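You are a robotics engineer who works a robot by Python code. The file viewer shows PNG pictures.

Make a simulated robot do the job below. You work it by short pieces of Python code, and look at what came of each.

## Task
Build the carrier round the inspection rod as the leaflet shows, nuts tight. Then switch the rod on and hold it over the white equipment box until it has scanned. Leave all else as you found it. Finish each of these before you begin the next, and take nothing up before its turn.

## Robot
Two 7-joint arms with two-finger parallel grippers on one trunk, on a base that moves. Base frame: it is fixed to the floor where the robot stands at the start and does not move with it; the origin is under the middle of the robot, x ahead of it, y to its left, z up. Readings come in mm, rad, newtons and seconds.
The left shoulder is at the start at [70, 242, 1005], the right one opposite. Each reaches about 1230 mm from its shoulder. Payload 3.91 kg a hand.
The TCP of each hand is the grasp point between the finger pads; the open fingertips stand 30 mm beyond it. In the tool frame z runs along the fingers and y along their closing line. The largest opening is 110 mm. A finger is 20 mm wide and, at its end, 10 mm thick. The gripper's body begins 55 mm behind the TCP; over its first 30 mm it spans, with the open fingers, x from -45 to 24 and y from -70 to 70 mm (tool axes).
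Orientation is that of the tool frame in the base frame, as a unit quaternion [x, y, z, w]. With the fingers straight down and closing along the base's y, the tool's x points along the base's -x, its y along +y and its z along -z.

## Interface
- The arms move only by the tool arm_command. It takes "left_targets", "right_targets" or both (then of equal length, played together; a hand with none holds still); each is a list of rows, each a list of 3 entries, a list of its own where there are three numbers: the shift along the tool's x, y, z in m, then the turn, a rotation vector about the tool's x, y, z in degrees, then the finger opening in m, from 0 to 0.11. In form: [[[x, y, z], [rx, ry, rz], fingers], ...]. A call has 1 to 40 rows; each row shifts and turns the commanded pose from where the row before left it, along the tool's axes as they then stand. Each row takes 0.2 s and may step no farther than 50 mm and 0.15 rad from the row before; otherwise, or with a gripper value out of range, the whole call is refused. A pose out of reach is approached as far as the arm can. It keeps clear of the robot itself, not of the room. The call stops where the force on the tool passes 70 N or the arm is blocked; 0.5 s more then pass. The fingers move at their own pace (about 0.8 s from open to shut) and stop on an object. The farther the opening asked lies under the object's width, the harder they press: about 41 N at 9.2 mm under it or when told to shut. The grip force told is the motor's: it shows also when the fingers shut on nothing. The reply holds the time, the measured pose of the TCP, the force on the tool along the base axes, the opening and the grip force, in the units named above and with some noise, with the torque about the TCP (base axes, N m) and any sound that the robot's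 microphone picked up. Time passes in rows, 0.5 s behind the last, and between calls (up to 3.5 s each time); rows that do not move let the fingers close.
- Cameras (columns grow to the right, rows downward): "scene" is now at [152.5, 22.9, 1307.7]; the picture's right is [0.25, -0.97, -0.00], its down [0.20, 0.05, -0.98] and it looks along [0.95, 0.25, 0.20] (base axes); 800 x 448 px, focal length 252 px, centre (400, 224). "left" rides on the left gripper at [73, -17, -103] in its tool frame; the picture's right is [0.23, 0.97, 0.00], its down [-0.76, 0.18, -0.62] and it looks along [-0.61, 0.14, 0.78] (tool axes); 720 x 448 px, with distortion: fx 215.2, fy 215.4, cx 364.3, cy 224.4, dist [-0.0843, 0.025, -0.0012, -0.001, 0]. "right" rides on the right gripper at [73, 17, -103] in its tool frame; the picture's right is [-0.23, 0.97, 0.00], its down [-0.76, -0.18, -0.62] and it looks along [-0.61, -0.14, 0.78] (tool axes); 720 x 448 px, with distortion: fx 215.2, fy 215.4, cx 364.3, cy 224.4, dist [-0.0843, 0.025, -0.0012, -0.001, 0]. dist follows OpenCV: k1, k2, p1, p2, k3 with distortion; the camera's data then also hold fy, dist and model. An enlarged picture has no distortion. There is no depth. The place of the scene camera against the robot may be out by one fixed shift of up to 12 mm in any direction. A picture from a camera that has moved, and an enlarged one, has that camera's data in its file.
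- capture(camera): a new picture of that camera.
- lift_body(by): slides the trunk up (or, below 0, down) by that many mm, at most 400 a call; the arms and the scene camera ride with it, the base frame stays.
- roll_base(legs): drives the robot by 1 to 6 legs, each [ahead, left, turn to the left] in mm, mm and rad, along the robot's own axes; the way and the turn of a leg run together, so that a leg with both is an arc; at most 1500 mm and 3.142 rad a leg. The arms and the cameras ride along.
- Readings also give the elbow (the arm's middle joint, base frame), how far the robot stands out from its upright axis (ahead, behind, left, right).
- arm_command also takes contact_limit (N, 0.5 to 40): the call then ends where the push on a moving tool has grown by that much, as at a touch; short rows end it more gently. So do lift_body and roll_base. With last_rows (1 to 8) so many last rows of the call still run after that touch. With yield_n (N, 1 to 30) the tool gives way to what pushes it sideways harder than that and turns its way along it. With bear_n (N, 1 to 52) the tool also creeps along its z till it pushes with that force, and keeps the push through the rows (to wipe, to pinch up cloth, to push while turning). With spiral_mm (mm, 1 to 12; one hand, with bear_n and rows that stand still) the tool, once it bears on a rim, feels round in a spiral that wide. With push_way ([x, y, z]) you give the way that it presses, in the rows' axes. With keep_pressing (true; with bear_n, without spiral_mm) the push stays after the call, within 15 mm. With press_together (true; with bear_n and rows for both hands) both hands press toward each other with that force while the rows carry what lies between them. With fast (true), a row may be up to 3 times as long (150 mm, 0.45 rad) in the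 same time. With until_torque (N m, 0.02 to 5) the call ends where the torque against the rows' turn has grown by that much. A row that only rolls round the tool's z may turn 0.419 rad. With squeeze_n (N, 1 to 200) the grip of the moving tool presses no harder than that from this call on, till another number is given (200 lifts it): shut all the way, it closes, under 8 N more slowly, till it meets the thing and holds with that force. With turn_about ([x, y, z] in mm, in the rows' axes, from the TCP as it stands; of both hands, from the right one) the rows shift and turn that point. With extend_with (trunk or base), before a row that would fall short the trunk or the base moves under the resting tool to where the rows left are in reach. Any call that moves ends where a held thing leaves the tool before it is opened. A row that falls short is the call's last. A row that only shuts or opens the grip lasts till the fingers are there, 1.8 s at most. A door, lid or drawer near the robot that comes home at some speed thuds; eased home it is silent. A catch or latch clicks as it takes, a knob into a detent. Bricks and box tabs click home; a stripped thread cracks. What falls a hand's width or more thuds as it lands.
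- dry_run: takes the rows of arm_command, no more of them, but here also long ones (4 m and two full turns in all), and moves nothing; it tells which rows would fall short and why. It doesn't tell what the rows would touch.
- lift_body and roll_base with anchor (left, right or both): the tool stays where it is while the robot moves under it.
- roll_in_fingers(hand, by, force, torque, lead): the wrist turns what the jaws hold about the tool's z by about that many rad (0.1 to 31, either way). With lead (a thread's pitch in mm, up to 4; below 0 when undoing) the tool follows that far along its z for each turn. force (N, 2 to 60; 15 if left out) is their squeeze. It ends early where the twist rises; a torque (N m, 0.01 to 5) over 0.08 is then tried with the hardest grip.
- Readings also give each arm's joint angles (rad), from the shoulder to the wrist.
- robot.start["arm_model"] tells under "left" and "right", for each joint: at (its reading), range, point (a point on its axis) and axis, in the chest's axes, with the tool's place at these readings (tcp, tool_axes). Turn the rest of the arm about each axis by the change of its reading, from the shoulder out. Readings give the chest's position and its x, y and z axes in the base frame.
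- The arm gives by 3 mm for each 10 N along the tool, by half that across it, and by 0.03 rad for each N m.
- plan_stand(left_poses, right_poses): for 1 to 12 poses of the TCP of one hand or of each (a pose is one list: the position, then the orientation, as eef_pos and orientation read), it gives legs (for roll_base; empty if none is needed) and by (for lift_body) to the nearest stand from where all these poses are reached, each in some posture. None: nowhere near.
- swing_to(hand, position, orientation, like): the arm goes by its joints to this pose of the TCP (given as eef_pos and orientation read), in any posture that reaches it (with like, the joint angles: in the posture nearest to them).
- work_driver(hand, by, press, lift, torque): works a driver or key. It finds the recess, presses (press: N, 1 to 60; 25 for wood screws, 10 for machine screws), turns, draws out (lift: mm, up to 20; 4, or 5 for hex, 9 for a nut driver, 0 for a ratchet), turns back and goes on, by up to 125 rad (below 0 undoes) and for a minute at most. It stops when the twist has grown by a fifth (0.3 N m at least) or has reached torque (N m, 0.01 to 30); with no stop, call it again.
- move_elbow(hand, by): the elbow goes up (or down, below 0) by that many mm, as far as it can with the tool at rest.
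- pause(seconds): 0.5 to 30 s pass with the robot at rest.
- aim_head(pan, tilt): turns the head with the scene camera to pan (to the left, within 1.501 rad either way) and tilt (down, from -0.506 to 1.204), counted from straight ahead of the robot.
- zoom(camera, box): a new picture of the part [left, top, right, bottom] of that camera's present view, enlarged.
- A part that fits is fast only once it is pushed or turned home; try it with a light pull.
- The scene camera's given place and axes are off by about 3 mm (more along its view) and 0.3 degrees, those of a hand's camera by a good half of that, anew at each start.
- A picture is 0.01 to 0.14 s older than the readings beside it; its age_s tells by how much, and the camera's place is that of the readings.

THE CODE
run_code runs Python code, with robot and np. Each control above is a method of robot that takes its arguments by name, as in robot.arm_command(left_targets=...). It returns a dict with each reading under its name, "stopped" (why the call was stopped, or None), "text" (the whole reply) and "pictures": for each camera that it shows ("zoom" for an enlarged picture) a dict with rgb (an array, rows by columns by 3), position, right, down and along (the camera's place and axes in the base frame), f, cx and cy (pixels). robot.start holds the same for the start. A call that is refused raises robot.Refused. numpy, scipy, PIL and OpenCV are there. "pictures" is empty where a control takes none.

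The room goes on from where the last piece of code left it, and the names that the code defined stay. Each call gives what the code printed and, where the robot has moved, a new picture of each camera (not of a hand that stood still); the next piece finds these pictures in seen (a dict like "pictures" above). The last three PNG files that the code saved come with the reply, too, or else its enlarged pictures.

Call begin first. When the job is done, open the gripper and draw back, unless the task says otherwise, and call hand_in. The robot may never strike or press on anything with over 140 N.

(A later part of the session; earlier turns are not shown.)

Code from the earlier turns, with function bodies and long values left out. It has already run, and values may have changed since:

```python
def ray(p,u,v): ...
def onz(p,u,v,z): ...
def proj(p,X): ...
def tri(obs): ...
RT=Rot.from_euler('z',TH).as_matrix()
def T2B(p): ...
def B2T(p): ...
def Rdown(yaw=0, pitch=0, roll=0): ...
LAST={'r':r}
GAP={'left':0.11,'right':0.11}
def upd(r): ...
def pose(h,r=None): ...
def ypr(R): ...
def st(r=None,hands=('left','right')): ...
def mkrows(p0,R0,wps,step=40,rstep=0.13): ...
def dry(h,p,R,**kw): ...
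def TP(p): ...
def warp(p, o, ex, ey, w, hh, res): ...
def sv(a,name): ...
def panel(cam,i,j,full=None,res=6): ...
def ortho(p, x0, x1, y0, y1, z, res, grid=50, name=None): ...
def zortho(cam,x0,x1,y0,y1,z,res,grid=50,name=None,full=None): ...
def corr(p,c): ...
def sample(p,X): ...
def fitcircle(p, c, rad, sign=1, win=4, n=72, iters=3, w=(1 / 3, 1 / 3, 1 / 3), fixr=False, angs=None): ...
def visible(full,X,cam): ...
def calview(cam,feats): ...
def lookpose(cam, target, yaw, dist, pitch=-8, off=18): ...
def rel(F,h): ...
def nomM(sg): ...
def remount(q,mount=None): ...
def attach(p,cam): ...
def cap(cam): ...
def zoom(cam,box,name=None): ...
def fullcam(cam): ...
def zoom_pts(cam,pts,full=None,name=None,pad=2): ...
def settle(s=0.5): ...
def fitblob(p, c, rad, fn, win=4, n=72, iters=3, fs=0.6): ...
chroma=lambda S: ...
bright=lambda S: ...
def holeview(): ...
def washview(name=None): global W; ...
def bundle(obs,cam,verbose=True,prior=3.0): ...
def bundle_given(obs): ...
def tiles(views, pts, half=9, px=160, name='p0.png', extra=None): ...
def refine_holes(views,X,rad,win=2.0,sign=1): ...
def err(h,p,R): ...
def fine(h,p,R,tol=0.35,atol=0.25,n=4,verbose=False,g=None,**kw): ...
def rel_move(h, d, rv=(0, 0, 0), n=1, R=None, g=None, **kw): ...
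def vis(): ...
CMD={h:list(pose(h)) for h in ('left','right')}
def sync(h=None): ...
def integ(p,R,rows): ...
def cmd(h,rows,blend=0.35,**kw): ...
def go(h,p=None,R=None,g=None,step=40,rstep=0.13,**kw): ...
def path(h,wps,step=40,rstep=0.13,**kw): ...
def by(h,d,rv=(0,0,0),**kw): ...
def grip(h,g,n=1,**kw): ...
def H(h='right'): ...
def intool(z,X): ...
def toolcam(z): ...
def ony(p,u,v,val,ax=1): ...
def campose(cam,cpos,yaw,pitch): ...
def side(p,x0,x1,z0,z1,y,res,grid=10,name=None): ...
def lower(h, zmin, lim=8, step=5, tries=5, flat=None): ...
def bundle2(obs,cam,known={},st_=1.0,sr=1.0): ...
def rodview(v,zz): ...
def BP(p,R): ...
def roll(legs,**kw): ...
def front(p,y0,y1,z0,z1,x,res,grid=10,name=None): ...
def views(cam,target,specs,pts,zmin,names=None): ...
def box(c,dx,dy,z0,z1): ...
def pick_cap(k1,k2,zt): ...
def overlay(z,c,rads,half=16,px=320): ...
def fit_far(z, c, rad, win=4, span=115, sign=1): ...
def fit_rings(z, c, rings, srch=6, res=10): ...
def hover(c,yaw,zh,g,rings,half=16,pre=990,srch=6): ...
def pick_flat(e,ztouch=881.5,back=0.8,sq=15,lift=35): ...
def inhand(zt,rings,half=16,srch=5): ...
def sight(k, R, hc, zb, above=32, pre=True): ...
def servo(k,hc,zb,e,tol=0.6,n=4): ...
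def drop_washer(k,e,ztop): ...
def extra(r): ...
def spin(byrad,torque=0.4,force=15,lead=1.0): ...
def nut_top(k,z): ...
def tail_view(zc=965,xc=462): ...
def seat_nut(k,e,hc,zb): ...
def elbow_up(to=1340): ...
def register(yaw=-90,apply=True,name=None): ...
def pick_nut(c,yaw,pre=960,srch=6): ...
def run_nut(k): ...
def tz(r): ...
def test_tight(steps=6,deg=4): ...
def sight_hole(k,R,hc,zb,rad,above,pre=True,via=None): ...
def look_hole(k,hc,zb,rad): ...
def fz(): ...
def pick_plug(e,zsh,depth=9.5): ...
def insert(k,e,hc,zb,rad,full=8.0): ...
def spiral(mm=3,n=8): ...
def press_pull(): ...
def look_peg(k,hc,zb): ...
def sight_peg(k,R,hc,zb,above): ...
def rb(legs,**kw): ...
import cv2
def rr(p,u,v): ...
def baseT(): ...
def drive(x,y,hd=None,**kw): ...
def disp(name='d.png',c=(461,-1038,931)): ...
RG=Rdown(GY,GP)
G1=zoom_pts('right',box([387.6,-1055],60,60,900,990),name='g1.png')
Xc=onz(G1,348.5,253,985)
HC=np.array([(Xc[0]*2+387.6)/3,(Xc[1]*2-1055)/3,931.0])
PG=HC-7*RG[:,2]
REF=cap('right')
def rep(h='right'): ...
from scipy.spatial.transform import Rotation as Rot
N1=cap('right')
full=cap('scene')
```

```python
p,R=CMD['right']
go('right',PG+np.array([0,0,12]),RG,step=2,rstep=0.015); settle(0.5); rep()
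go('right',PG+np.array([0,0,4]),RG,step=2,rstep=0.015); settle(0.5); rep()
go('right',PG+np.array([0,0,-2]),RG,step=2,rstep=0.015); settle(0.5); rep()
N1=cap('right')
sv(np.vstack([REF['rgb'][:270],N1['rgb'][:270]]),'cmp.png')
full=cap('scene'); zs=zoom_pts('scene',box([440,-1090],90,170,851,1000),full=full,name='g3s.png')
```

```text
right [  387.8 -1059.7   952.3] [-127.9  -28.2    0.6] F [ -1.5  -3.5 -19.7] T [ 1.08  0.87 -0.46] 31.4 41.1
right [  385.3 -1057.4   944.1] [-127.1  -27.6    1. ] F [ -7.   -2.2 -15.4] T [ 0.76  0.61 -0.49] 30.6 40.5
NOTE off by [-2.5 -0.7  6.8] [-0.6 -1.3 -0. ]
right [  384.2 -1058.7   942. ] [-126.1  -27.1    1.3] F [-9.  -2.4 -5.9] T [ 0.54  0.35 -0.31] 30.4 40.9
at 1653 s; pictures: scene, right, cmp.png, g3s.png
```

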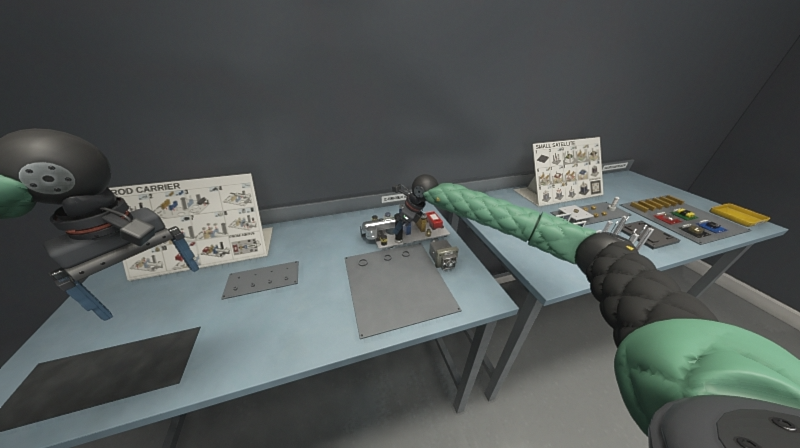

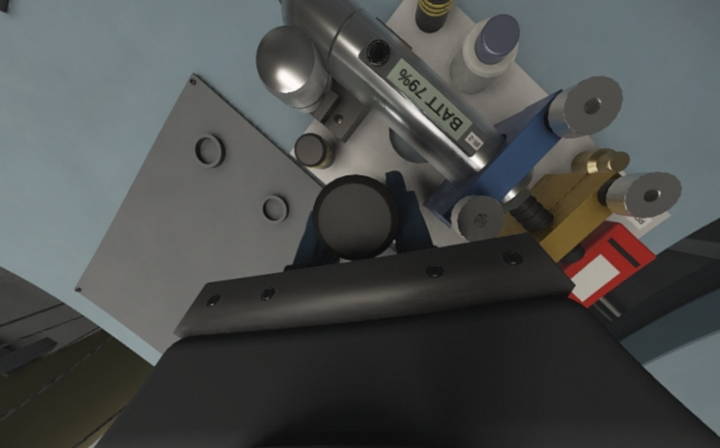

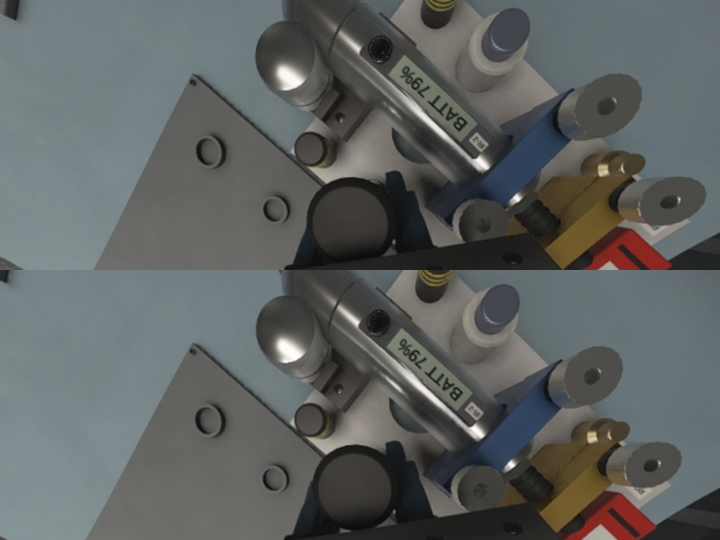

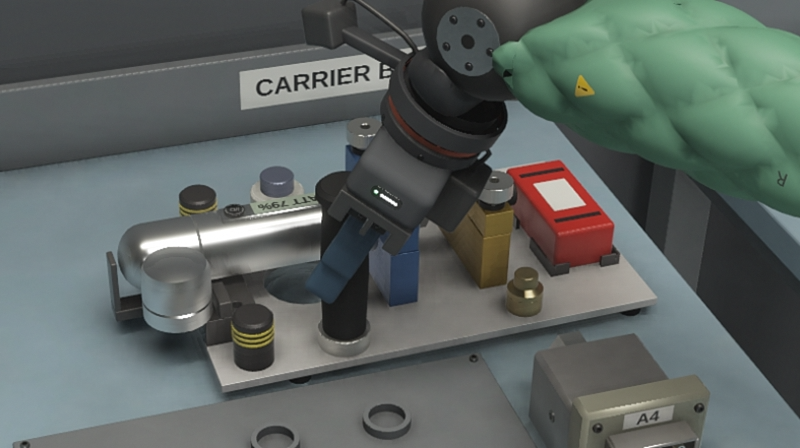

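```python
by('right',[-1.5,0,-2],step=1); settle(0.5); rep()
grip('right',0.046); settle(0.5); rep()
sync(); p,R=pose('right')
go('right',p-75*R[:,2],R,step=8,contact_limit=8); rep()
path('right',[([400,-1100,1080],Rdown(-110,-10),0.11),([461,-1262,1060],Rdown(-90,-25),0.11)])
settle(0.6); rep()
Y1=zoom_pts('right',box([461,-1150],75,60,865,955),name='y1.png')
o=ortho(Y1,370,560,-1220,-1080,926,4,grid=10,name='y1o.png')
```

```text
right [  384.2 -1058.7   942. ] [-126.   -27.1    1.3] F [-5.4 -1.4 -3.9] T [ 0.63  0.25 -0.3 ] 30.4 41.3
right [  385.3 -1057.7   942.4] [-126.   -27.3    1.5] F [ 0.2 -0.3  0.2] T [-0.01 -0.01  0.01] 46.3 0.0
right [  361.4 -1083.3  1006.4] [-125.1  -26.7    2.7] F [-0.7 -0.4 -0.1] T [-0.01  0.01  0.  ] 46.3 0.1
right [  459.1 -1262.5  1056.9] [-90.  -24.2   0.1] F [ 0.1 -0.2  0. ] T [-0.02  0.02 -0.01] 109.7 0.2
at 1663 s; pictures: scene, right, y1.png, y1o.png
```

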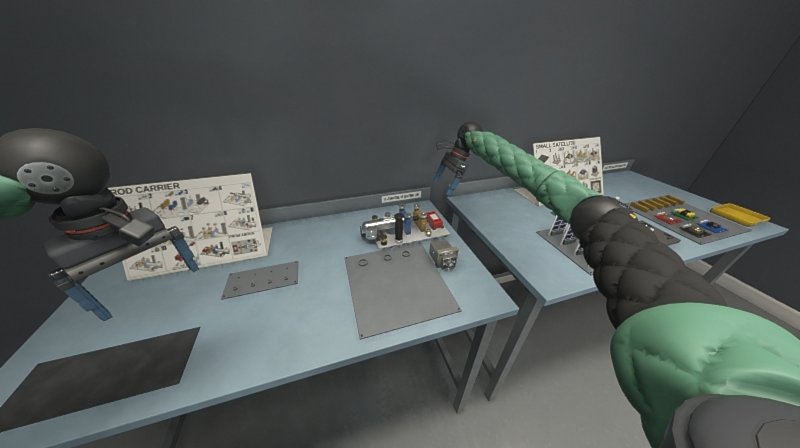

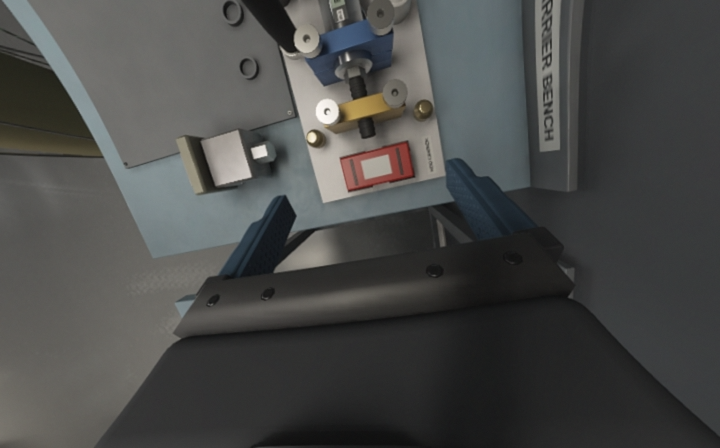

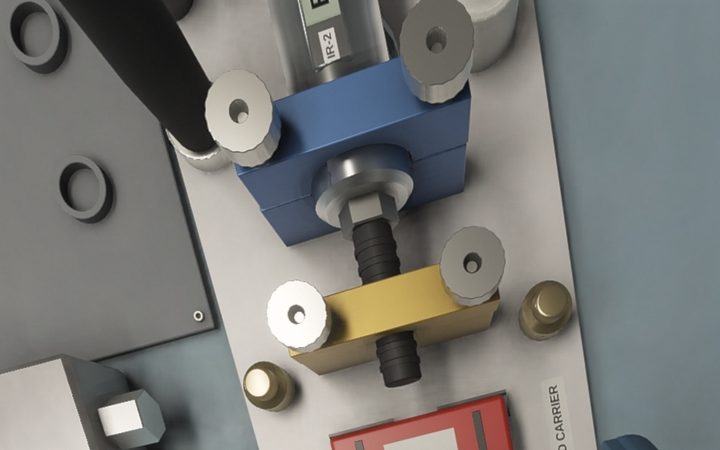

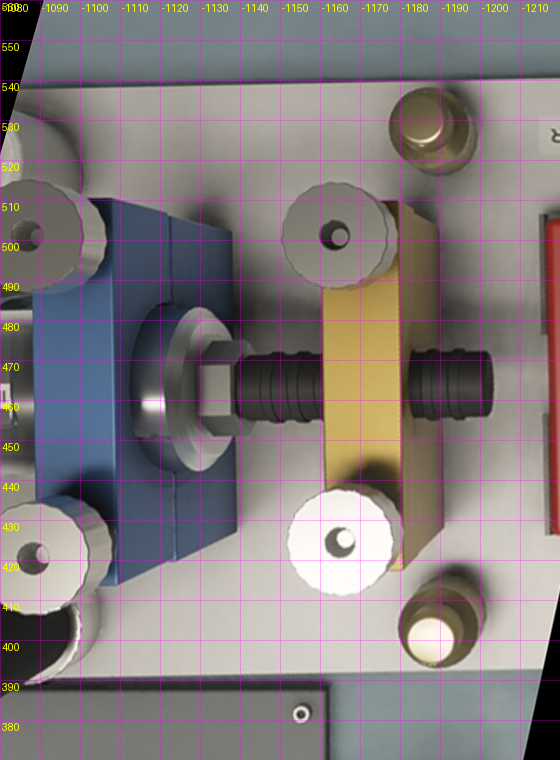

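```python
path('right',[([440,-1290,1130],Rdown(-90,-35),0.106),([250,-1290,1150],Rdown(-90,-45),0.106)])
go('left',[120,-620,1180],Rdown(90,-20),g=0.046)
go('left',[200,-650,1180],Rdown(120,-35),g=0.046)
drive(-504,-1113,0)
drive(-430,-1113,0)
robot.aim_head(pan=0,tilt=0.55)
settle(0.5); st()
RL=Rdown(120,-35); RR=Rdown(-89,-45)
def rows2(wl,wr,step=40,rstep=0.13):
    # wl, wr: lists of (p,R,g) of equal length; same number of rows per segment
    L=[];Rr=[]; cl=CMD['left']; cr=CMD['right']
    for a,b in zip(wl,wr):
        n=1
        for c,t in((cl,a),(cr,b)):
            n=max(n,int(np.ceil(np.linalg.norm(np.array(t[0])-c[0])/step)),int(np.ceil(np.linalg.norm(Rot.from_matrix(c[1].T@t[1]).as_rotvec())/rstep)))
        for c,t,out in((cl,a,L),(cr,b,Rr)):
            p,R=np.array(c[0],float),c[1].copy(); rv=Rot.from_matrix(R.T@t[1]).as_rotvec()/n; d=(np.array(t[0],float)-p)/n
            for i in range(n):
                out.append([[float(v) for v in R.T@d/1000],[float(v) for v in np.degrees(rv)],float(t[2])]); R=R@Rot.from_rotvec(rv).as_matrix()
        cl=(np.array(a[0],float),a[1]); cr=(np.array(b[0],float),b[1])
    return L,Rr
PL0=np.array([386,-1052,945.]); PR0=np.array([463.7,-1182.7,919.7])
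offs=[(0,0,100),(0,0,0),(0,0,120),(-150,0,200),(-200,0,500),(-200,0,730),(-50,0,730)]
L,Rr=rows2([(PL0+o,RL,0.046) for o in offs],[(PR0+o,RR,0.106) for o in offs],step=400,rstep=1)
print(len(L)); d=robot.dry_run(left_targets=L,right_targets=Rr); print(d['text'])
```

```text
stopped None [912.5, -2345.2, -1.434] [817.0, 270.0, 754.0, 830.0]
baseT [ -501.072 -1117.227    -0.007]
stopped None [925.8, -2414.9, -1.425] [816.0, 270.0, 755.0, 829.0]
baseT [ -430.185 -1114.052     0.002]
t 1676.4 stopped: None baseT [ -430.3 -1114. ] 0.002 trunk [-701.0, 239.0]
  left [ 269.5 -965.8 1181.4] ypr [119.9 -34.9   0.2] F [-0.2 -0.2  0.6] T [-0.01 -0.01  0.  ] gap 46.7 g 0.1 q [ 1.81  0.99 -1.68  2.12 -1.46  0.97  0.08]
  right [  320.7 -1602.5  1149.3] ypr [-89.8 -44.5   0.2] F [-0.  -0.1  0.3] T [-0.03  0.03  0.01] gap 105.6 g 0.0 q [ 1.06  1.22 -0.83  1.62 -1.    1.53 -1.18]
8
every row is in reach
at 1676 s; pictures: scene, right, left
```

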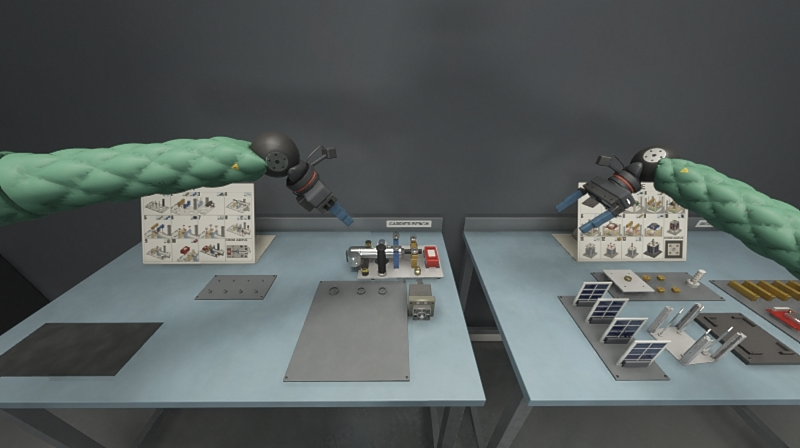

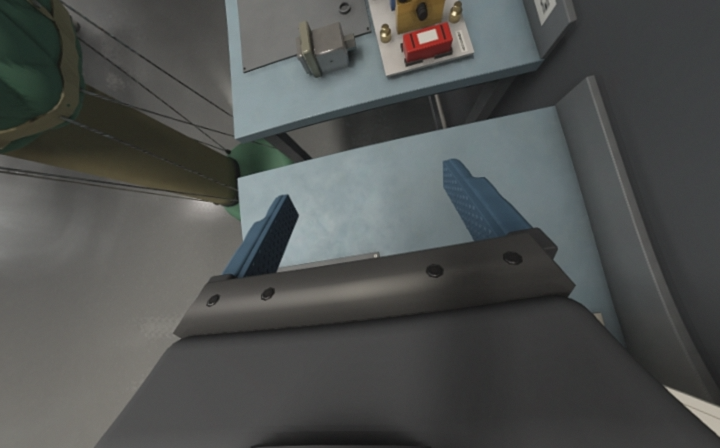

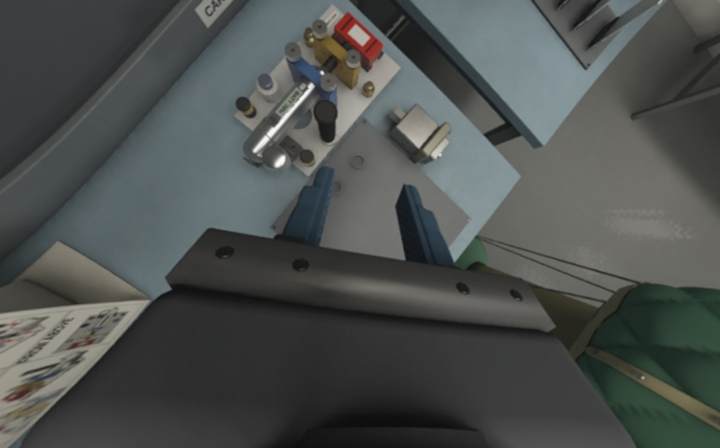

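```python
def go2(wl,wr,step=40,rstep=0.13,**kw):
    L,Rr=rows2(wl,wr,step,rstep)
    assert len(L)<=40,len(L)
    r=robot.arm_command(left_targets=L,right_targets=Rr,**kw); LAST['r']=r
    extra(r)
    if r['stopped']: print('STOP',r['stopped']); sync()
    else:
        CMD['left']=(np.array(wl[-1][0],float),wl[-1][1]); CMD['right']=(np.array(wr[-1][0],float),wr[-1][1])
    GAP['left']=wl[-1][2]; GAP['right']=wr[-1][2]
    return r
print(type(CMD['left']),GAP)
sync()
def rel():
    pl,Rl=pose('left'); pr,Rr_=pose('right'); r=LAST['r']
    print('L',np.round(pl,1),np.round(ypr(Rl),1),'R-L',np.round(pr-pl,1),np.round(ypr(Rr_),1),'qL',np.round(r['left_joint angles'],2),'qR',np.round(r['right_joint angles'],2),'elb',np.round(B2T(np.array(r['left_elbow']))),np.round(B2T(np.array(r['right_elbow']))))
for o in [(-60,0,200),(-150,0,200),(-200,0,350),(-200,0,500),(-200,0,620),(-200,0,730),(-80,0,730),(-200,0,730),(-200,0,450),(-150,0,200)]:
    go2([(PL0+o,RL,0.046)],[(PR0+o,RR,0.106)],step=25); rel()
```

```text
<class 'list'> {'left': 0.046, 'right': 0.106}
  > right joints allow a turn about the tool's z of: [3.84, -2.269]
L [  326.2 -1051.   1146. ] [120.2 -35.1  -0.1] R-L [  77.9 -131.8  -26.4] [-89.  -45.1  -0.3] qL [ 1.76  0.79 -1.7   2.   -1.57  0.91  0.18] qR [ 1.2   0.67 -1.02  1.67 -1.35  1.28 -0.7 ] elb [  35. -507. 1329.] [   61. -1660.  1111.]
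  > right joints allow a turn about the tool's z of: [3.665, -2.443]
L [  235.9 -1052.7  1145.1] [120.2 -35.2  -0.2] R-L [  77.9 -130.8  -23.9] [-89.  -45.1  -0.3] qL [ 1.79  0.85 -1.72  2.2  -1.66  0.91  0.36] qR [ 1.16  0.76 -1.02  1.9  -1.37  1.23 -0.57] elb [  10. -482. 1336.] [   26. -1704.  1107.]
  > right joints allow a turn about the tool's z of: [3.491, -2.618]
L [  184.7 -1051.4  1297.5] [120.1 -35.2  -0.3] R-L [  77.2 -131.8  -27.8] [-89.  -45.1  -0.3] qL [ 1.98  0.87 -1.58  2.23 -1.4   1.07  0.37] qR [ 1.33  0.77 -0.95  1.98 -1.25  1.33 -0.39] elb [ -20. -476. 1407.] [   44. -1708.  1176.]
  > right joints allow a turn about the tool's z of: [4.189, -2.793]
L [  183.5 -1051.   1445.2] [120.2 -35.1  -0.1] R-L [  79.6 -132.3  -26.6] [-89.1 -44.9  -0.3] qL [ 2.12  0.82 -1.46  2.06 -1.18  1.23  0.3 ] qR [ 1.52  0.69 -0.88  1.85 -1.14  1.47 -0.31] elb [ -29. -499. 1464.] [   77. -1675.  1260.]
  > right joints allow a turn about the tool's z of: [4.189, -2.793]
L [  184.3 -1050.7  1565.2] [120.2 -35.1  -0.1] R-L [  77.6 -132.1  -26.1] [-89.  -45.   -0.3] qL [ 2.21  0.75 -1.4   1.88 -1.06  1.36  0.25] qR [ 1.68  0.61 -0.85  1.7  -1.07  1.58 -0.27] elb [ -28. -528. 1513.] [   93. -1639.  1330.]
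  > right joints allow a turn about the tool's z of: [4.189, -2.793]
L [  184.6 -1049.3  1676.4] [120.2 -35.1  -0.1] R-L [  79.5 -133.4  -24.3] [-89.  -45.   -0.3] qL [ 2.3   0.66 -1.35  1.66 -0.98  1.5   0.2 ] qR [ 1.84  0.53 -0.84  1.5  -1.02  1.68 -0.26] elb [ -31. -566. 1564.] [   95. -1599.  1411.]
  > right joints allow a turn about the tool's z of: [4.189, -2.443]
L [  304.5 -1050.6  1674.5] [120.2 -35.1  -0.1] R-L [  81.2 -132.6  -25.1] [-89.1 -45.   -0.4] qL [ 2.24  0.56 -1.4   1.43 -1.04  1.51  0.02] qR [ 1.86  0.42 -0.89  1.17 -1.1   1.75 -0.49] elb [   8. -609. 1557.] [  117. -1543.  1422.]
  > right joints allow a turn about the tool's z of: [4.189, -2.793]
L [  180.6 -1049.6  1675.7] [120.1 -35.2  -0.3] R-L [  81.3 -133.9  -23.4] [-88.9 -45.   -0.2] qL [ 2.3   0.66 -1.34  1.67 -0.98  1.5   0.2 ] qR [ 1.84  0.52 -0.83  1.5  -1.03  1.69 -0.26] elb [ -32. -563. 1560.] [   99. -1599.  1405.]
  > right joints allow a turn about the tool's z of: [4.363, -2.618]
L [  184.4 -1050.1  1394.7] [120.2 -35.1  -0.1] R-L [  75.9 -134.3  -22. ] [-89.  -45.1  -0.3] qL [ 2.06  0.84 -1.5   2.14 -1.25  1.17  0.33] qR [ 1.44  0.72 -0.89  1.91 -1.18  1.42 -0.33] elb [ -19. -486. 1447.] [   65. -1688.  1231.]
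  > right joints allow a turn about the tool's z of: [3.665, -2.443]
L [  235.3 -1053.2  1145.2] [120.2 -35.1  -0.1] R-L [  79.1 -130.1  -23.4] [-89.  -45.1  -0.3] qL [ 1.78  0.86 -1.7   2.2  -1.66  0.92  0.36] qR [ 1.14  0.76 -1.    1.9  -1.38  1.24 -0.57] elb [   8. -485. 1331.] [   28. -1701.  1103.]
at 1701 s; pictures: scene, right, left
```

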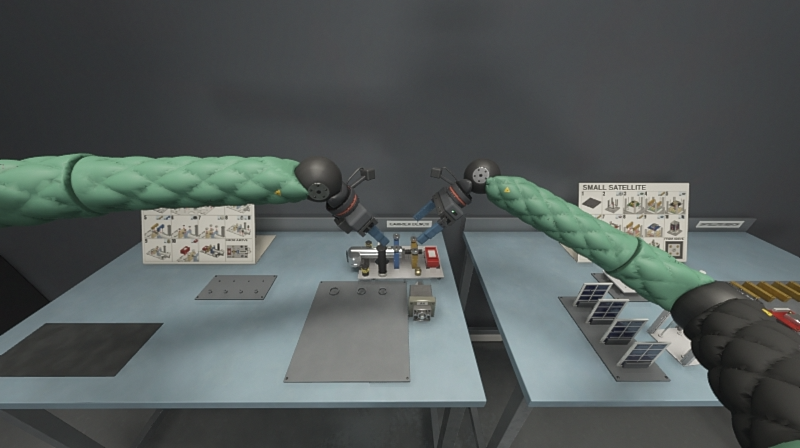

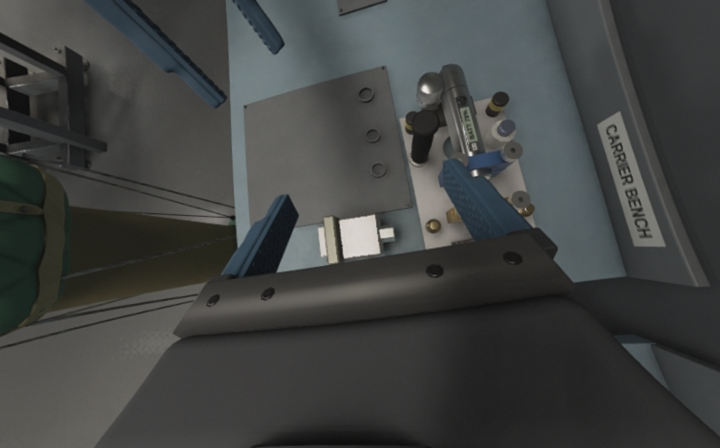

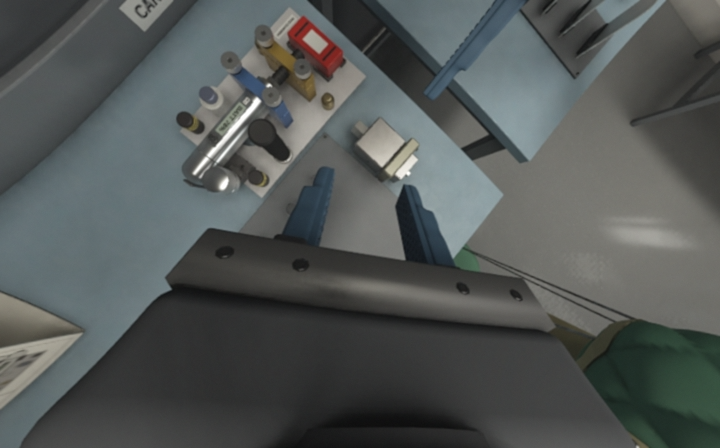

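```python
r=robot.move_elbow(hand='right',by=220); LAST['r']=r; print(r['stopped']); rel()
go2([(PL0-80*RL[:,2]+np.array([0,0,40]),RL,0.046)],[(PR0-80*RR[:,2]+np.array([0,0,50]),RR,0.106)],step=25)
go2([(PL0-75*RL[:,2],RL,0.046)],[(PR0-75*RR[:,2],RR,0.106)],step=12); settle(0.6); rel()
GL=zoom_pts('left',box([400,-1055],60,60,900,990),name='gl.png')
GR=zoom_pts('right',box([463,-1170],70,40,880,945),name='gr.png')
print(proj(GL,np.array([387.6,-1055,985.])))
o=ortho(GR,390,540,-1215,-1130,924,5,grid=10,name='gro.png')
```

```text
None
L [  234.8 -1052.1  1146.8] [120.2 -35.2  -0.2] R-L [  78.1 -131.   -25.1] [-89.  -45.1  -0.3] qL [ 1.78  0.86 -1.7   2.2  -1.65  0.93  0.36] qR [ 1.75  0.84 -1.78  1.9  -0.96  0.82 -0.78] elb [  11. -484. 1332.] [   25. -1732.  1313.]
  > right joints allow a turn about the tool's z of: [4.712, -1.92]
  > right joints allow a turn about the tool's z of: [4.712, -1.92]
L [  363.3 -1015.4  1007. ] [120.2 -35.1  -0.1] R-L [ 100.5 -219.9  -32.5] [-89.  -45.1  -0.3] qL [ 1.61  0.81 -1.78  1.91 -1.66  0.78  0.08] qR [ 1.52  0.71 -1.74  1.46 -0.87  0.92 -1.16] elb [  37. -501. 1261.] [   74. -1679.  1220.]
[395.53  261.631]
at 1708 s; pictures: scene, right, left, gl.png, gr.png, gro.png
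```

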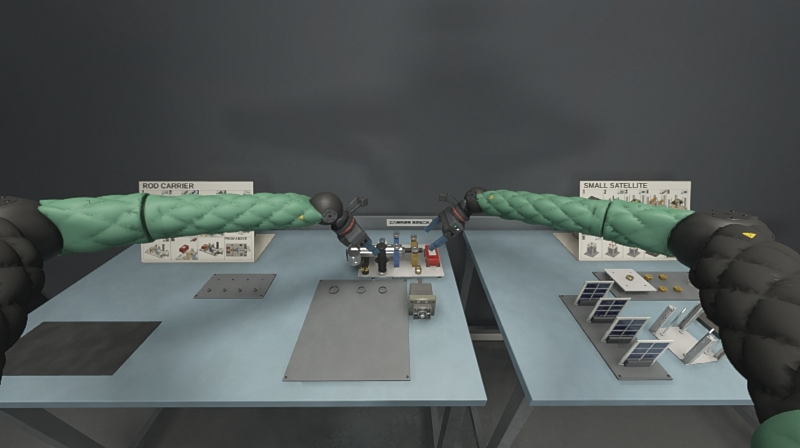

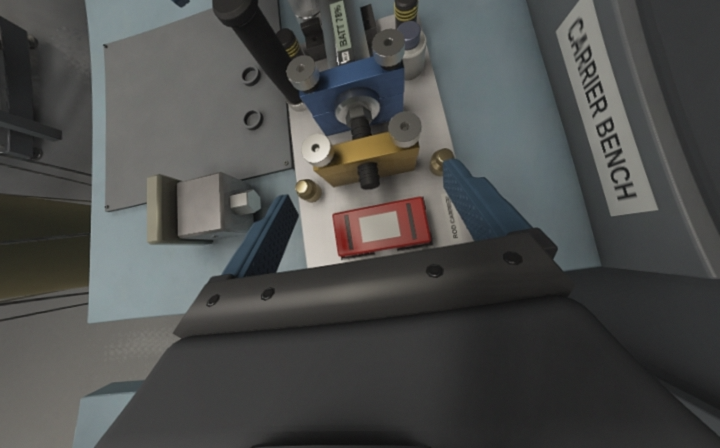

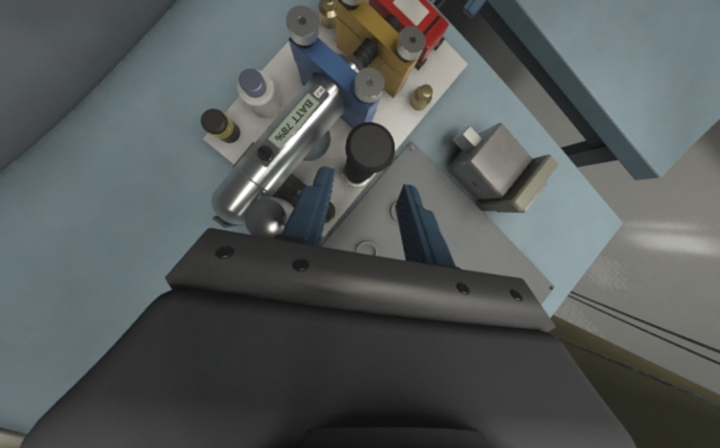

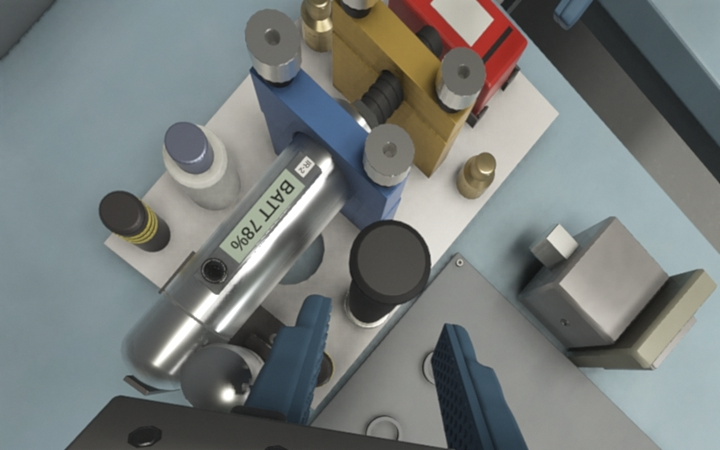

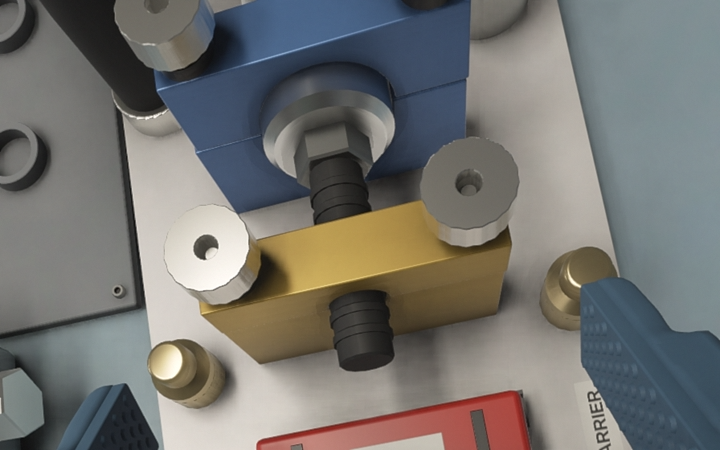

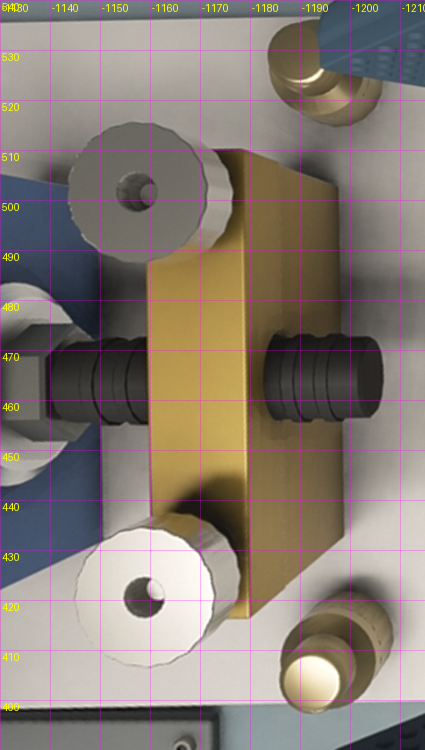

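```python
for n,o in dict(brn=[(Y1,259,382),(GR,167,362),(GL,484,163)],brf=[(Y1,551,299),(GR,589,268)],yn=[(Y1,297,312),(GR,206,246),(GL,463,71)],yf=[(Y1,472,262),(GR,469,182)],cn=[(Y1,290,356),(GR,202,314)],cf=[(Y1,500,297),(GR,511,247)]).items():
    X,e=tri(o); print(n,X,e)
print(onz(GR,202,314,923),onz(GR,511,247,923),onz(GR,206,246,942),onz(GR,469,182,942))
print('handle',onz(GL,390,260,985), onz(GL,369,302,874))
print(pose('left')[0]-CMD['left'][0],pose('right')[0]-CMD['right'][0])
```

```text
brn [  390.462 -1179.769   890.189] [0.55, 1.65, 2.07]
brf [  537.878 -1176.997   891.216] [0.34, 0.34]
yn [  428.186 -1168.482   942.243] [0.26, 1.07, 1.09]
yf [  499.409 -1168.478   943.99 ] [0.03, 0.03]
cn [  417.146 -1179.98    924.864] [0.02, 0.02]
cf [  510.757 -1177.179   919.823] [0.17, 0.17]
[  416.435 -1179.169   923.   ] [  510.084 -1178.572   923.   ] [  427.005 -1168.454   942.   ] [  499.662 -1167.349   942.   ]
handle [  389.749 -1053.893   985.   ] [  389.625 -1056.046   874.   ]
[-1.156 -0.702  0.564] [-0.761  0.403  1.767]
at 1708 s; pictures: none, as the robot has not moved
```

```python
RR=Rdown(-89.3,-45)
PL0=np.array([389.7,-1054.6,939.])-5*RL[:,2]
PR0=np.array([463.3,-1169.2,907.])-18*RR[:,2]
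print(PL0,PR0)
go2([(PL0-70*RL[:,2],RL,0.046)],[(PR0-70*RR[:,2],RR,0.106)],step=10)
go2([(PL0,RL,0.046)],[(PR0,RR,0.106)],step=5,contact_limit=6); settle(0.6); rep('left'); rep('right')
GL=zoom_pts('left',box([410,-1055],60,60,900,960),name='gl.png')
GR=zoom_pts('right',box([463,-1170],70,40,880,945),name='gr.png')
full=cap('scene'); zs=zoom_pts('scene',box([440,-1110],90,190,851,1060),full=full,name='g3s.png')
```

```text
[  388.266 -1052.116   943.096] [  463.455 -1181.927   919.728]
  > right joints allow a turn about the tool's z of: [4.712, -1.92]
  > right joints allow a turn about the tool's z of: [4.712, -1.92]
left [  387.8 -1053.    943.4] [120.  -35.3  -0.3] F [ 0.3 -0.2 -0.2] T [-0.01  0.   -0.04] 46.7 0.1
right [  461.9 -1181.1   920.5] [-89.6 -45.   -0.4] F [-0.3 -0.   0. ] T [-0.   -0.01 -0.01] 105.6 0.1
at 1712 s; pictures: scene, right, left, gl.png, gr.png, g3s.png
```

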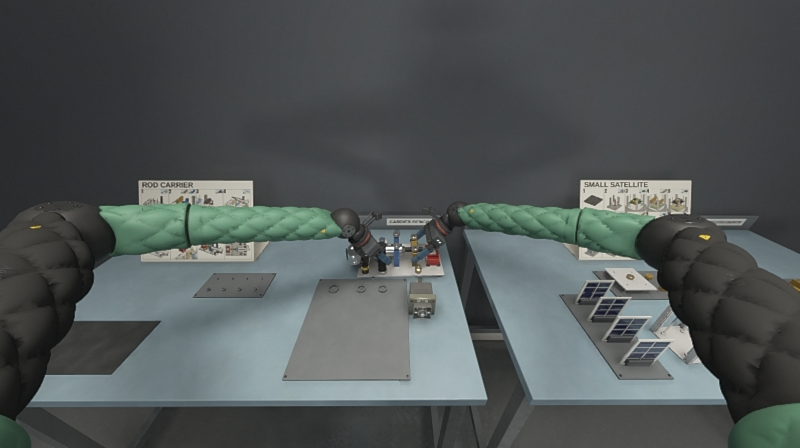

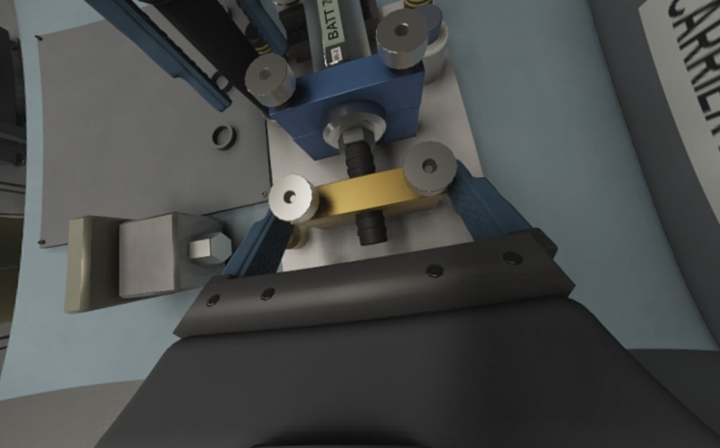

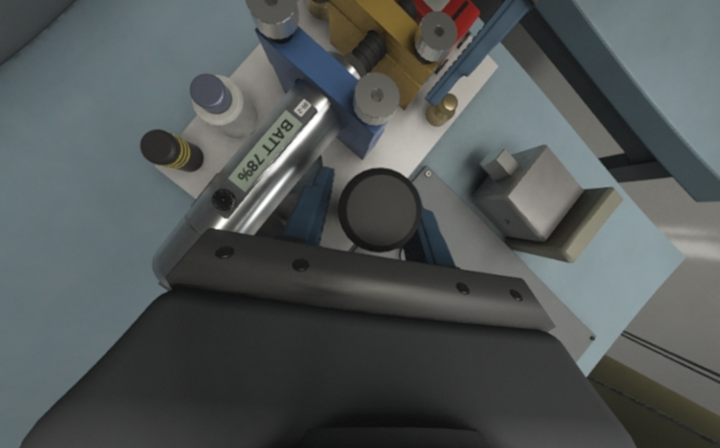

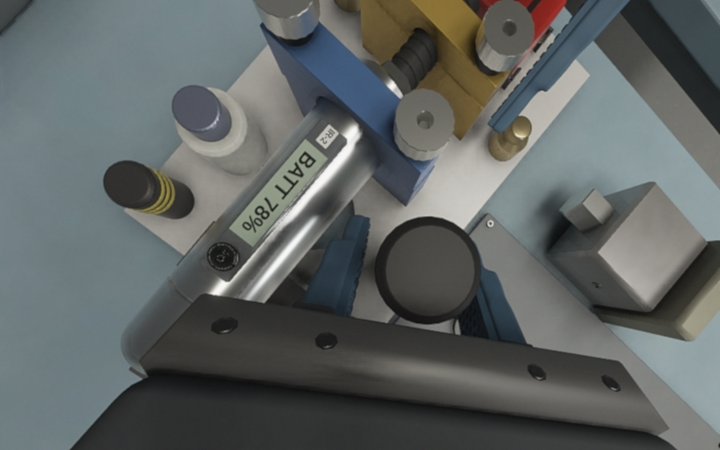

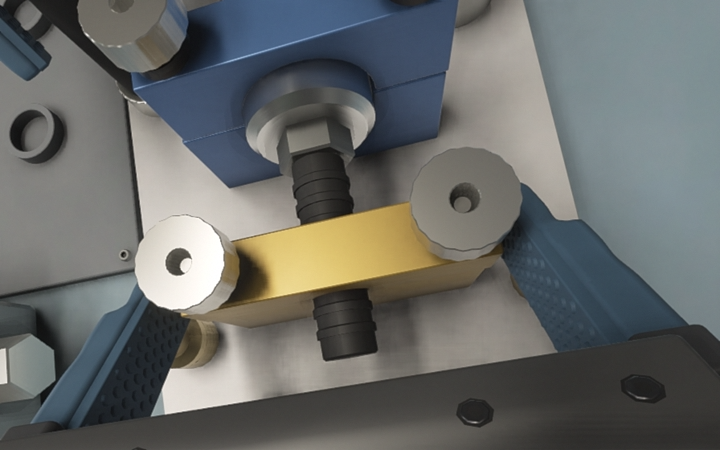

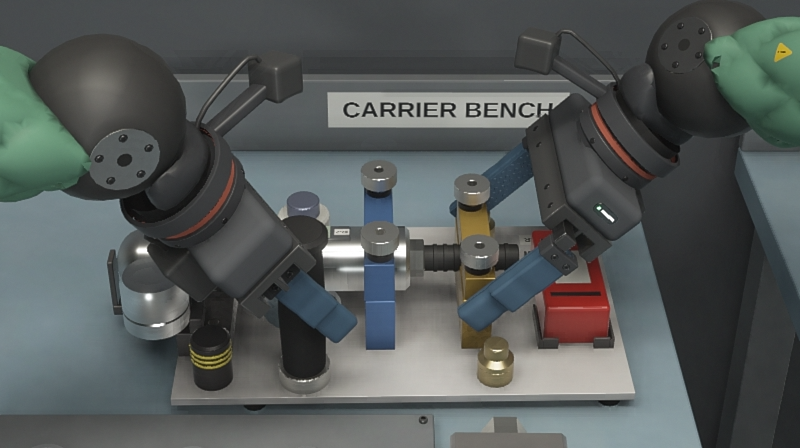

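```python
PR0=PR0+3*RR[:,2]+np.array([0.7,0,0])
go2([(PL0,RL,0.046)],[(PR0,RR,0.106)],step=3,contact_limit=6)
r=robot.arm_command(left_targets=[[[0,0,0],[0,0,0],0.0]]*2,right_targets=[[[0,0,0],[0,0,0],0.0]]*2,squeeze_n=200); LAST['r']=r; extra(r); GAP['left']=GAP['right']=0.0
settle(0.8); rep('left'); rep('right')
REFL=cap('left'); REFR=cap('right'); HOME=(pose('left'),pose('right'))
def mv2(d,dl=(0,0,0),dr=(0,0,0),step=10,**kw):
    d=np.array(d,float)
    return go2([(CMD['left'][0]+d+np.array(dl),CMD['left'][1],0.0)],[(CMD['right'][0]+d+np.array(dr),CMD['right'][1],0.0)],step=step,**kw)
import builtins
_extra=extra
def extra(r):
    for l in r['text'].split('\n'):
        if any(w in l for w in('heard','stopped','reach','left the','slip','touch','bump')): print('  >',l)
for i in range(5):
    mv2([0,0,4],step=2); settle(0.6); Fl,Tl=rep('left'); Fr,Tr=rep('right'); print('sum',np.round(Fl+Fr,1))
sv(np.vstack([np.hstack([REFL['rgb'][:270,120:600],REFR['rgb'][:270,120:600]]),np.hstack([cap('left')['rgb'][:270,120:600],cap('right')['rgb'][:270,120:600]])]),'cmp.png')
full=cap('scene'); zs=zoom_pts('scene',box([440,-1110],90,190,851,1060),full=full,name='g3s.png')
```

```text
> right joints allow a turn about the tool's z of: [4.712, -1.92]
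  > right joints allow a turn about the tool's z of: [4.712, -1.92]
left [  387.2 -1052.7   943.9] [120.1 -35.2  -0.1] F [-2.5 -0.  -0.1] T [-0.09  0.33 -0.63] 30.3 40.8
right [  464.  -1181.1   919.2] [-89.7 -45.1  -0.7] F [3.8 0.  0.2] T [0.04 1.21 1.4 ] 93.6 40.7
left [  387.6 -1052.7   944.3] [120.3 -34.9   0.2] F [-2.6  1.2 -9.6] T [ 0.01  0.27 -0.48] 30.2 41.2
right [  464.2 -1181.1   919.4] [-89.7 -44.8  -0.7] F [ 1.3 -0.9 -6.6] T [-0.03  0.41  0.21] 93.9 40.5
sum [ -1.2   0.4 -16.2]
left [  387.5 -1053.2   947.5] [120.6 -34.9   0.7] F [ -1.2   2.  -13.8] T [-0.05  0.33  0.15] 30.4 41.3
right [  463.  -1180.3   922.9] [-90.5 -44.7  -1.7] F [  1.4  -2.1 -13.4] T [-0.22  0.56 -0.08] 93.9 40.7
sum [  0.2  -0.1 -27.2]
left [  387.  -1053.3   951.4] [120.2 -35.    0.5] F [ -2.9   2.6 -14.5] T [-0.07  0.4  -0.29] 30.4 40.7
right [  463.3 -1180.9   927.6] [-90.7 -44.7  -1.9] F [  2.7  -2.8 -13.1] T [-0.15  0.63  0.18] 93.9 40.4
sum [ -0.2  -0.2 -27.6]
left [  387.1 -1051.9   956.9] [120.4 -34.9   0.5] F [ -2.4   3.5 -13.6] T [-0.12  0.44 -0.37] 30.4 41.4
right [  463.5 -1180.    930.7] [-90.5 -44.7  -1.8] F [  2.2  -3.6 -13.6] T [-0.17  0.58  0.21] 93.9 39.9
sum [ -0.2  -0.1 -27.3]
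left [  388.3 -1051.3   959.3] [120.3 -34.8   0.5] F [ -3.6   3.9 -13.5] T [-0.08  0.29  0.02] 30.4 40.8
right [  462.7 -1180.    934.2] [-90.6 -44.7  -1.7] F [  3.8  -4.1 -13.7] T [-0.26  0.64 -0.15] 93.9 40.9
sum [  0.2  -0.3 -27.2]
at 1722 s; pictures: scene, right, left, cmp.png, g3s.png
```

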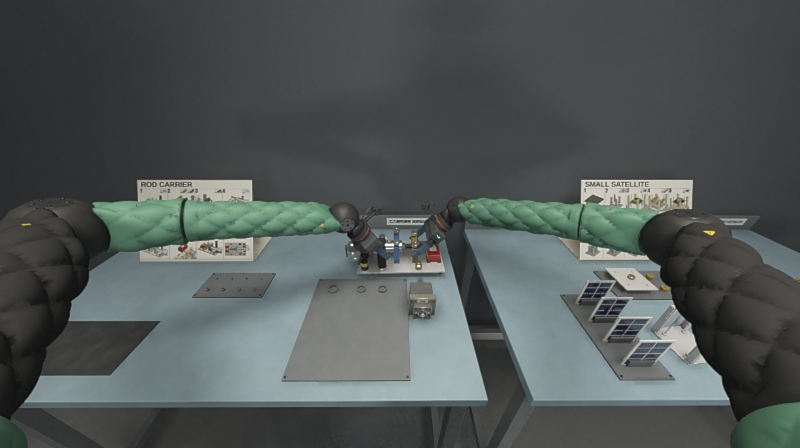

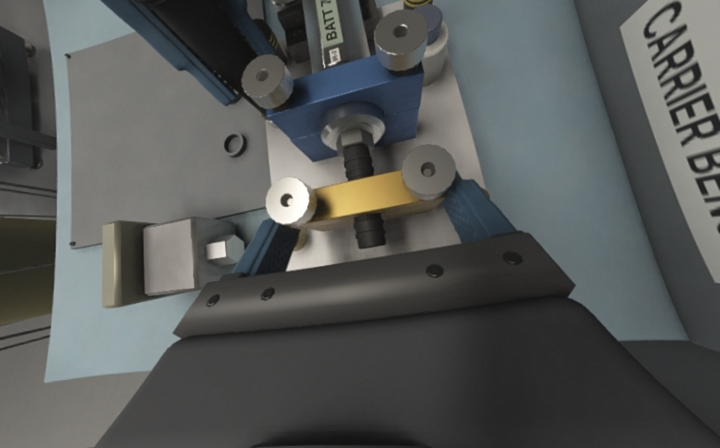

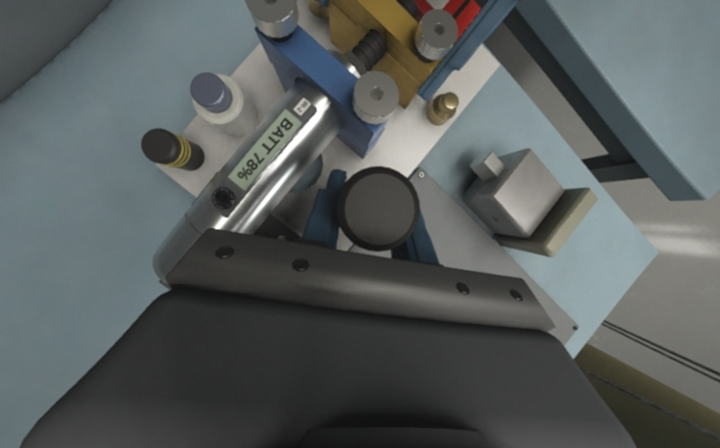

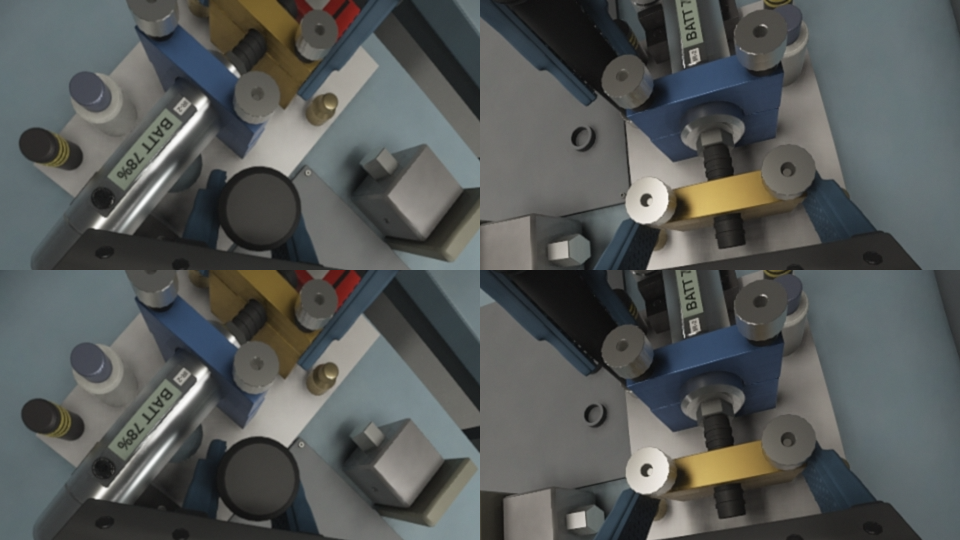

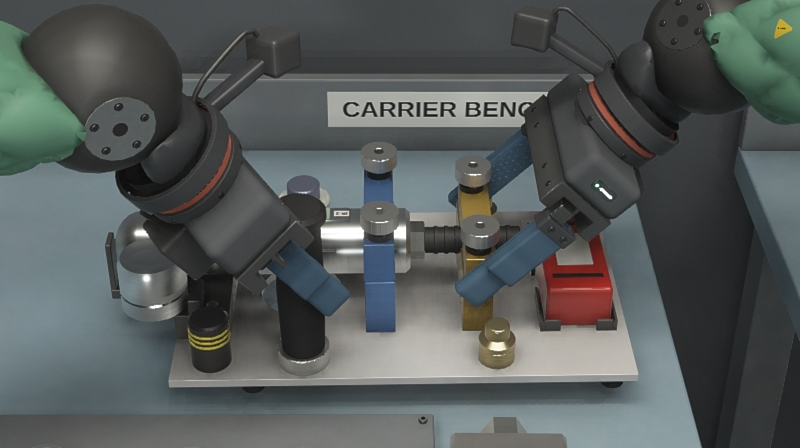

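```python
REFL=cap('left'); REFR=cap('right')
FEAT={'left':[(378,97),(225,199),(210,94),(378,207)],'right':[(289,200),(428,171),(399,38),(265,80)]}
def slip():
    out=[]
    for h,ref in(('left',REFL),('right',REFR)):
        im=cv2.cvtColor(cap(h)['rgb'],cv2.COLOR_RGB2GRAY).astype(np.float32); g0=cv2.cvtColor(ref['rgb'],cv2.COLOR_RGB2GRAY).astype(np.float32)
        for k,(u,v) in enumerate(FEAT[h]):
            a=14 if not(h=='left' and k==3) else 38
            t=g0[v-a:v+a+1,u-a:u+a+1]; s=14
            w=im[max(v-a-s,0):v+a+s+1,u-a-s:u+a+s+1]
            m=cv2.matchTemplate(w,t,cv2.TM_CCOEFF_NORMED); j,i=np.unravel_index(m.argmax(),m.shape)
            dj=di=0
            if 0<j<m.shape[0]-1 and 0<i<m.shape[1]-1:
                dj=0.5*(m[j-1,i]-m[j+1,i])/(m[j-1,i]-2*m[j,i]+m[j+1,i]); di=0.5*(m[j,i-1]-m[j,i+1])/(m[j,i-1]-2*m[j,i]+m[j,i+1])
            out.append('%s(%.1f,%.1f|%.2f)'%(h[0],i+di-s,j+dj+max(v-a-s,0)-(v-a),m.max()))
    print('slip',' '.join(out))
for i in range(2):
    r=robot.pause(seconds=10); LAST['r']=r; extra(r); rep('left'); rep('right'); slip()
```

```text
left [  388.4 -1051.3   959.2] [120.3 -34.9   0.4] F [ -3.5   3.9 -13.7] T [-0.06  0.38 -0.36] 30.5 41.4
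right [  462.7 -1180.    934.3] [-90.6 -44.7  -1.7] F [  3.5  -3.8 -13.7] T [-0.24  0.61  0.21] 93.9 40.7
slip l(-0.4,-0.2|0.97) l(-0.2,0.5|0.97) l(0.7,0.5|0.96) l(-0.6,0.2|0.98) r(0.2,-0.1|1.00) r(0.2,0.0|0.99) r(0.8,0.8|0.96) r(0.7,-0.0|0.98)
left [  388.4 -1051.1   959.6] [120.2 -34.9   0.5] F [ -3.4   3.5 -13.8] T [0.07 0.19 0.08] 30.5 40.7
right [  462.6 -1179.7   934.4] [-90.7 -44.7  -1.9] F [  3.5  -3.5 -13.5] T [-0.37  0.78 -0.27] 93.9 41.2
slip l(-0.6,0.1|0.97) l(0.7,-0.2|0.98) l(0.9,0.7|0.98) l(-0.7,0.3|0.98) r(0.3,-0.2|0.99) r(0.4,0.1|0.98) r(0.8,1.0|0.98) r(1.0,0.1|0.99)
at 1742 s; pictures: scene
```

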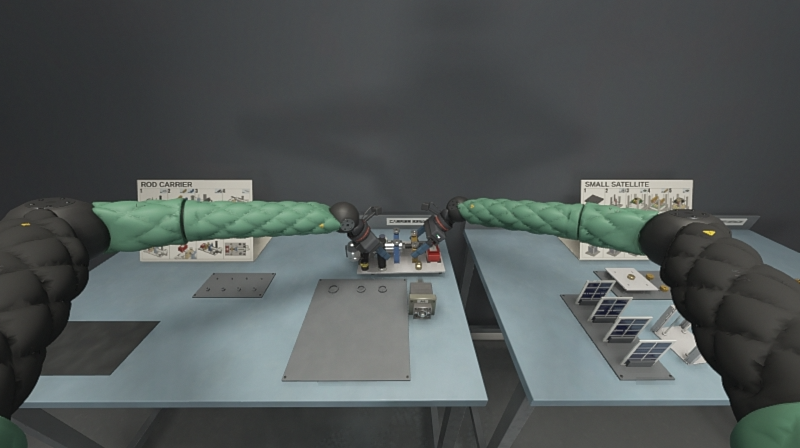

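```python
for i in range(4):
    r=robot.pause(seconds=0.5); LAST['r']=r; print(r['left_wrist_torque'],r['right_wrist_torque'],r['left_ft_force'],r['right_ft_force'])
r=robot.pause(seconds=25); LAST['r']=r; extra(r); rep('left'); rep('right'); slip()
mv2([0,0,20],step=10); mv2([0,0,-20],step=10); rep('left'); rep('right'); slip()
```

```text
[0.31, 0.12, -0.23] [0.59, 0.31, 0.04] [2.2, 4.4, -13.4] [-2.4, -3.4, -13.0]
[0.21, -0.06, 0.03] [0.69, 0.43, -0.23] [3.5, 3.9, -13.8] [-2.9, -3.9, -13.2]
[0.43, 0.08, -0.52] [0.52, 0.26, 0.3] [2.2, 4.1, -14.3] [-3.2, -4.1, -12.7]
[0.21, -0.09, 0.03] [0.72, 0.46, -0.23] [3.0, 3.7, -13.8] [-3.0, -4.1, -12.8]
left [  388.4 -1051.    959.7] [120.2 -34.9   0.5] F [ -3.4   3.2 -14. ] T [0.05 0.16 0.14] 30.1 40.9
right [  462.6 -1179.7   934.3] [-90.6 -44.7  -1.7] F [  3.4  -3.2 -13.3] T [-0.33  0.74 -0.28] 93.9 41.2
slip l(-0.6,0.4|0.97) l(1.2,0.2|0.98) l(1.4,1.0|0.98) l(-0.7,0.2|0.98) r(0.7,-0.1|0.99) r(0.8,0.1|0.99) r(0.9,1.2|0.96) r(1.5,0.4|0.97)
left [  388.  -1052.6   962.7] [120.5 -35.    0.5] F [ -0.5   3.1 -12.4] T [-0.11  0.23 -0.14] 30.1 41.3
right [  463.3 -1179.8   939.4] [-90.1 -44.3  -1.7] F [  1.   -3.6 -14.8] T [-0.36  0.54  0.3 ] 93.9 40.7
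slip l(-0.6,0.5|0.96) l(1.4,0.4|0.98) l(1.2,0.9|0.98) l(-0.9,0.6|0.98) r(0.7,-0.1|0.99) r(0.9,0.0|0.99) r(0.7,1.3|0.95) r(1.7,0.2|0.97)
at 1770 s; pictures: scene, right
```

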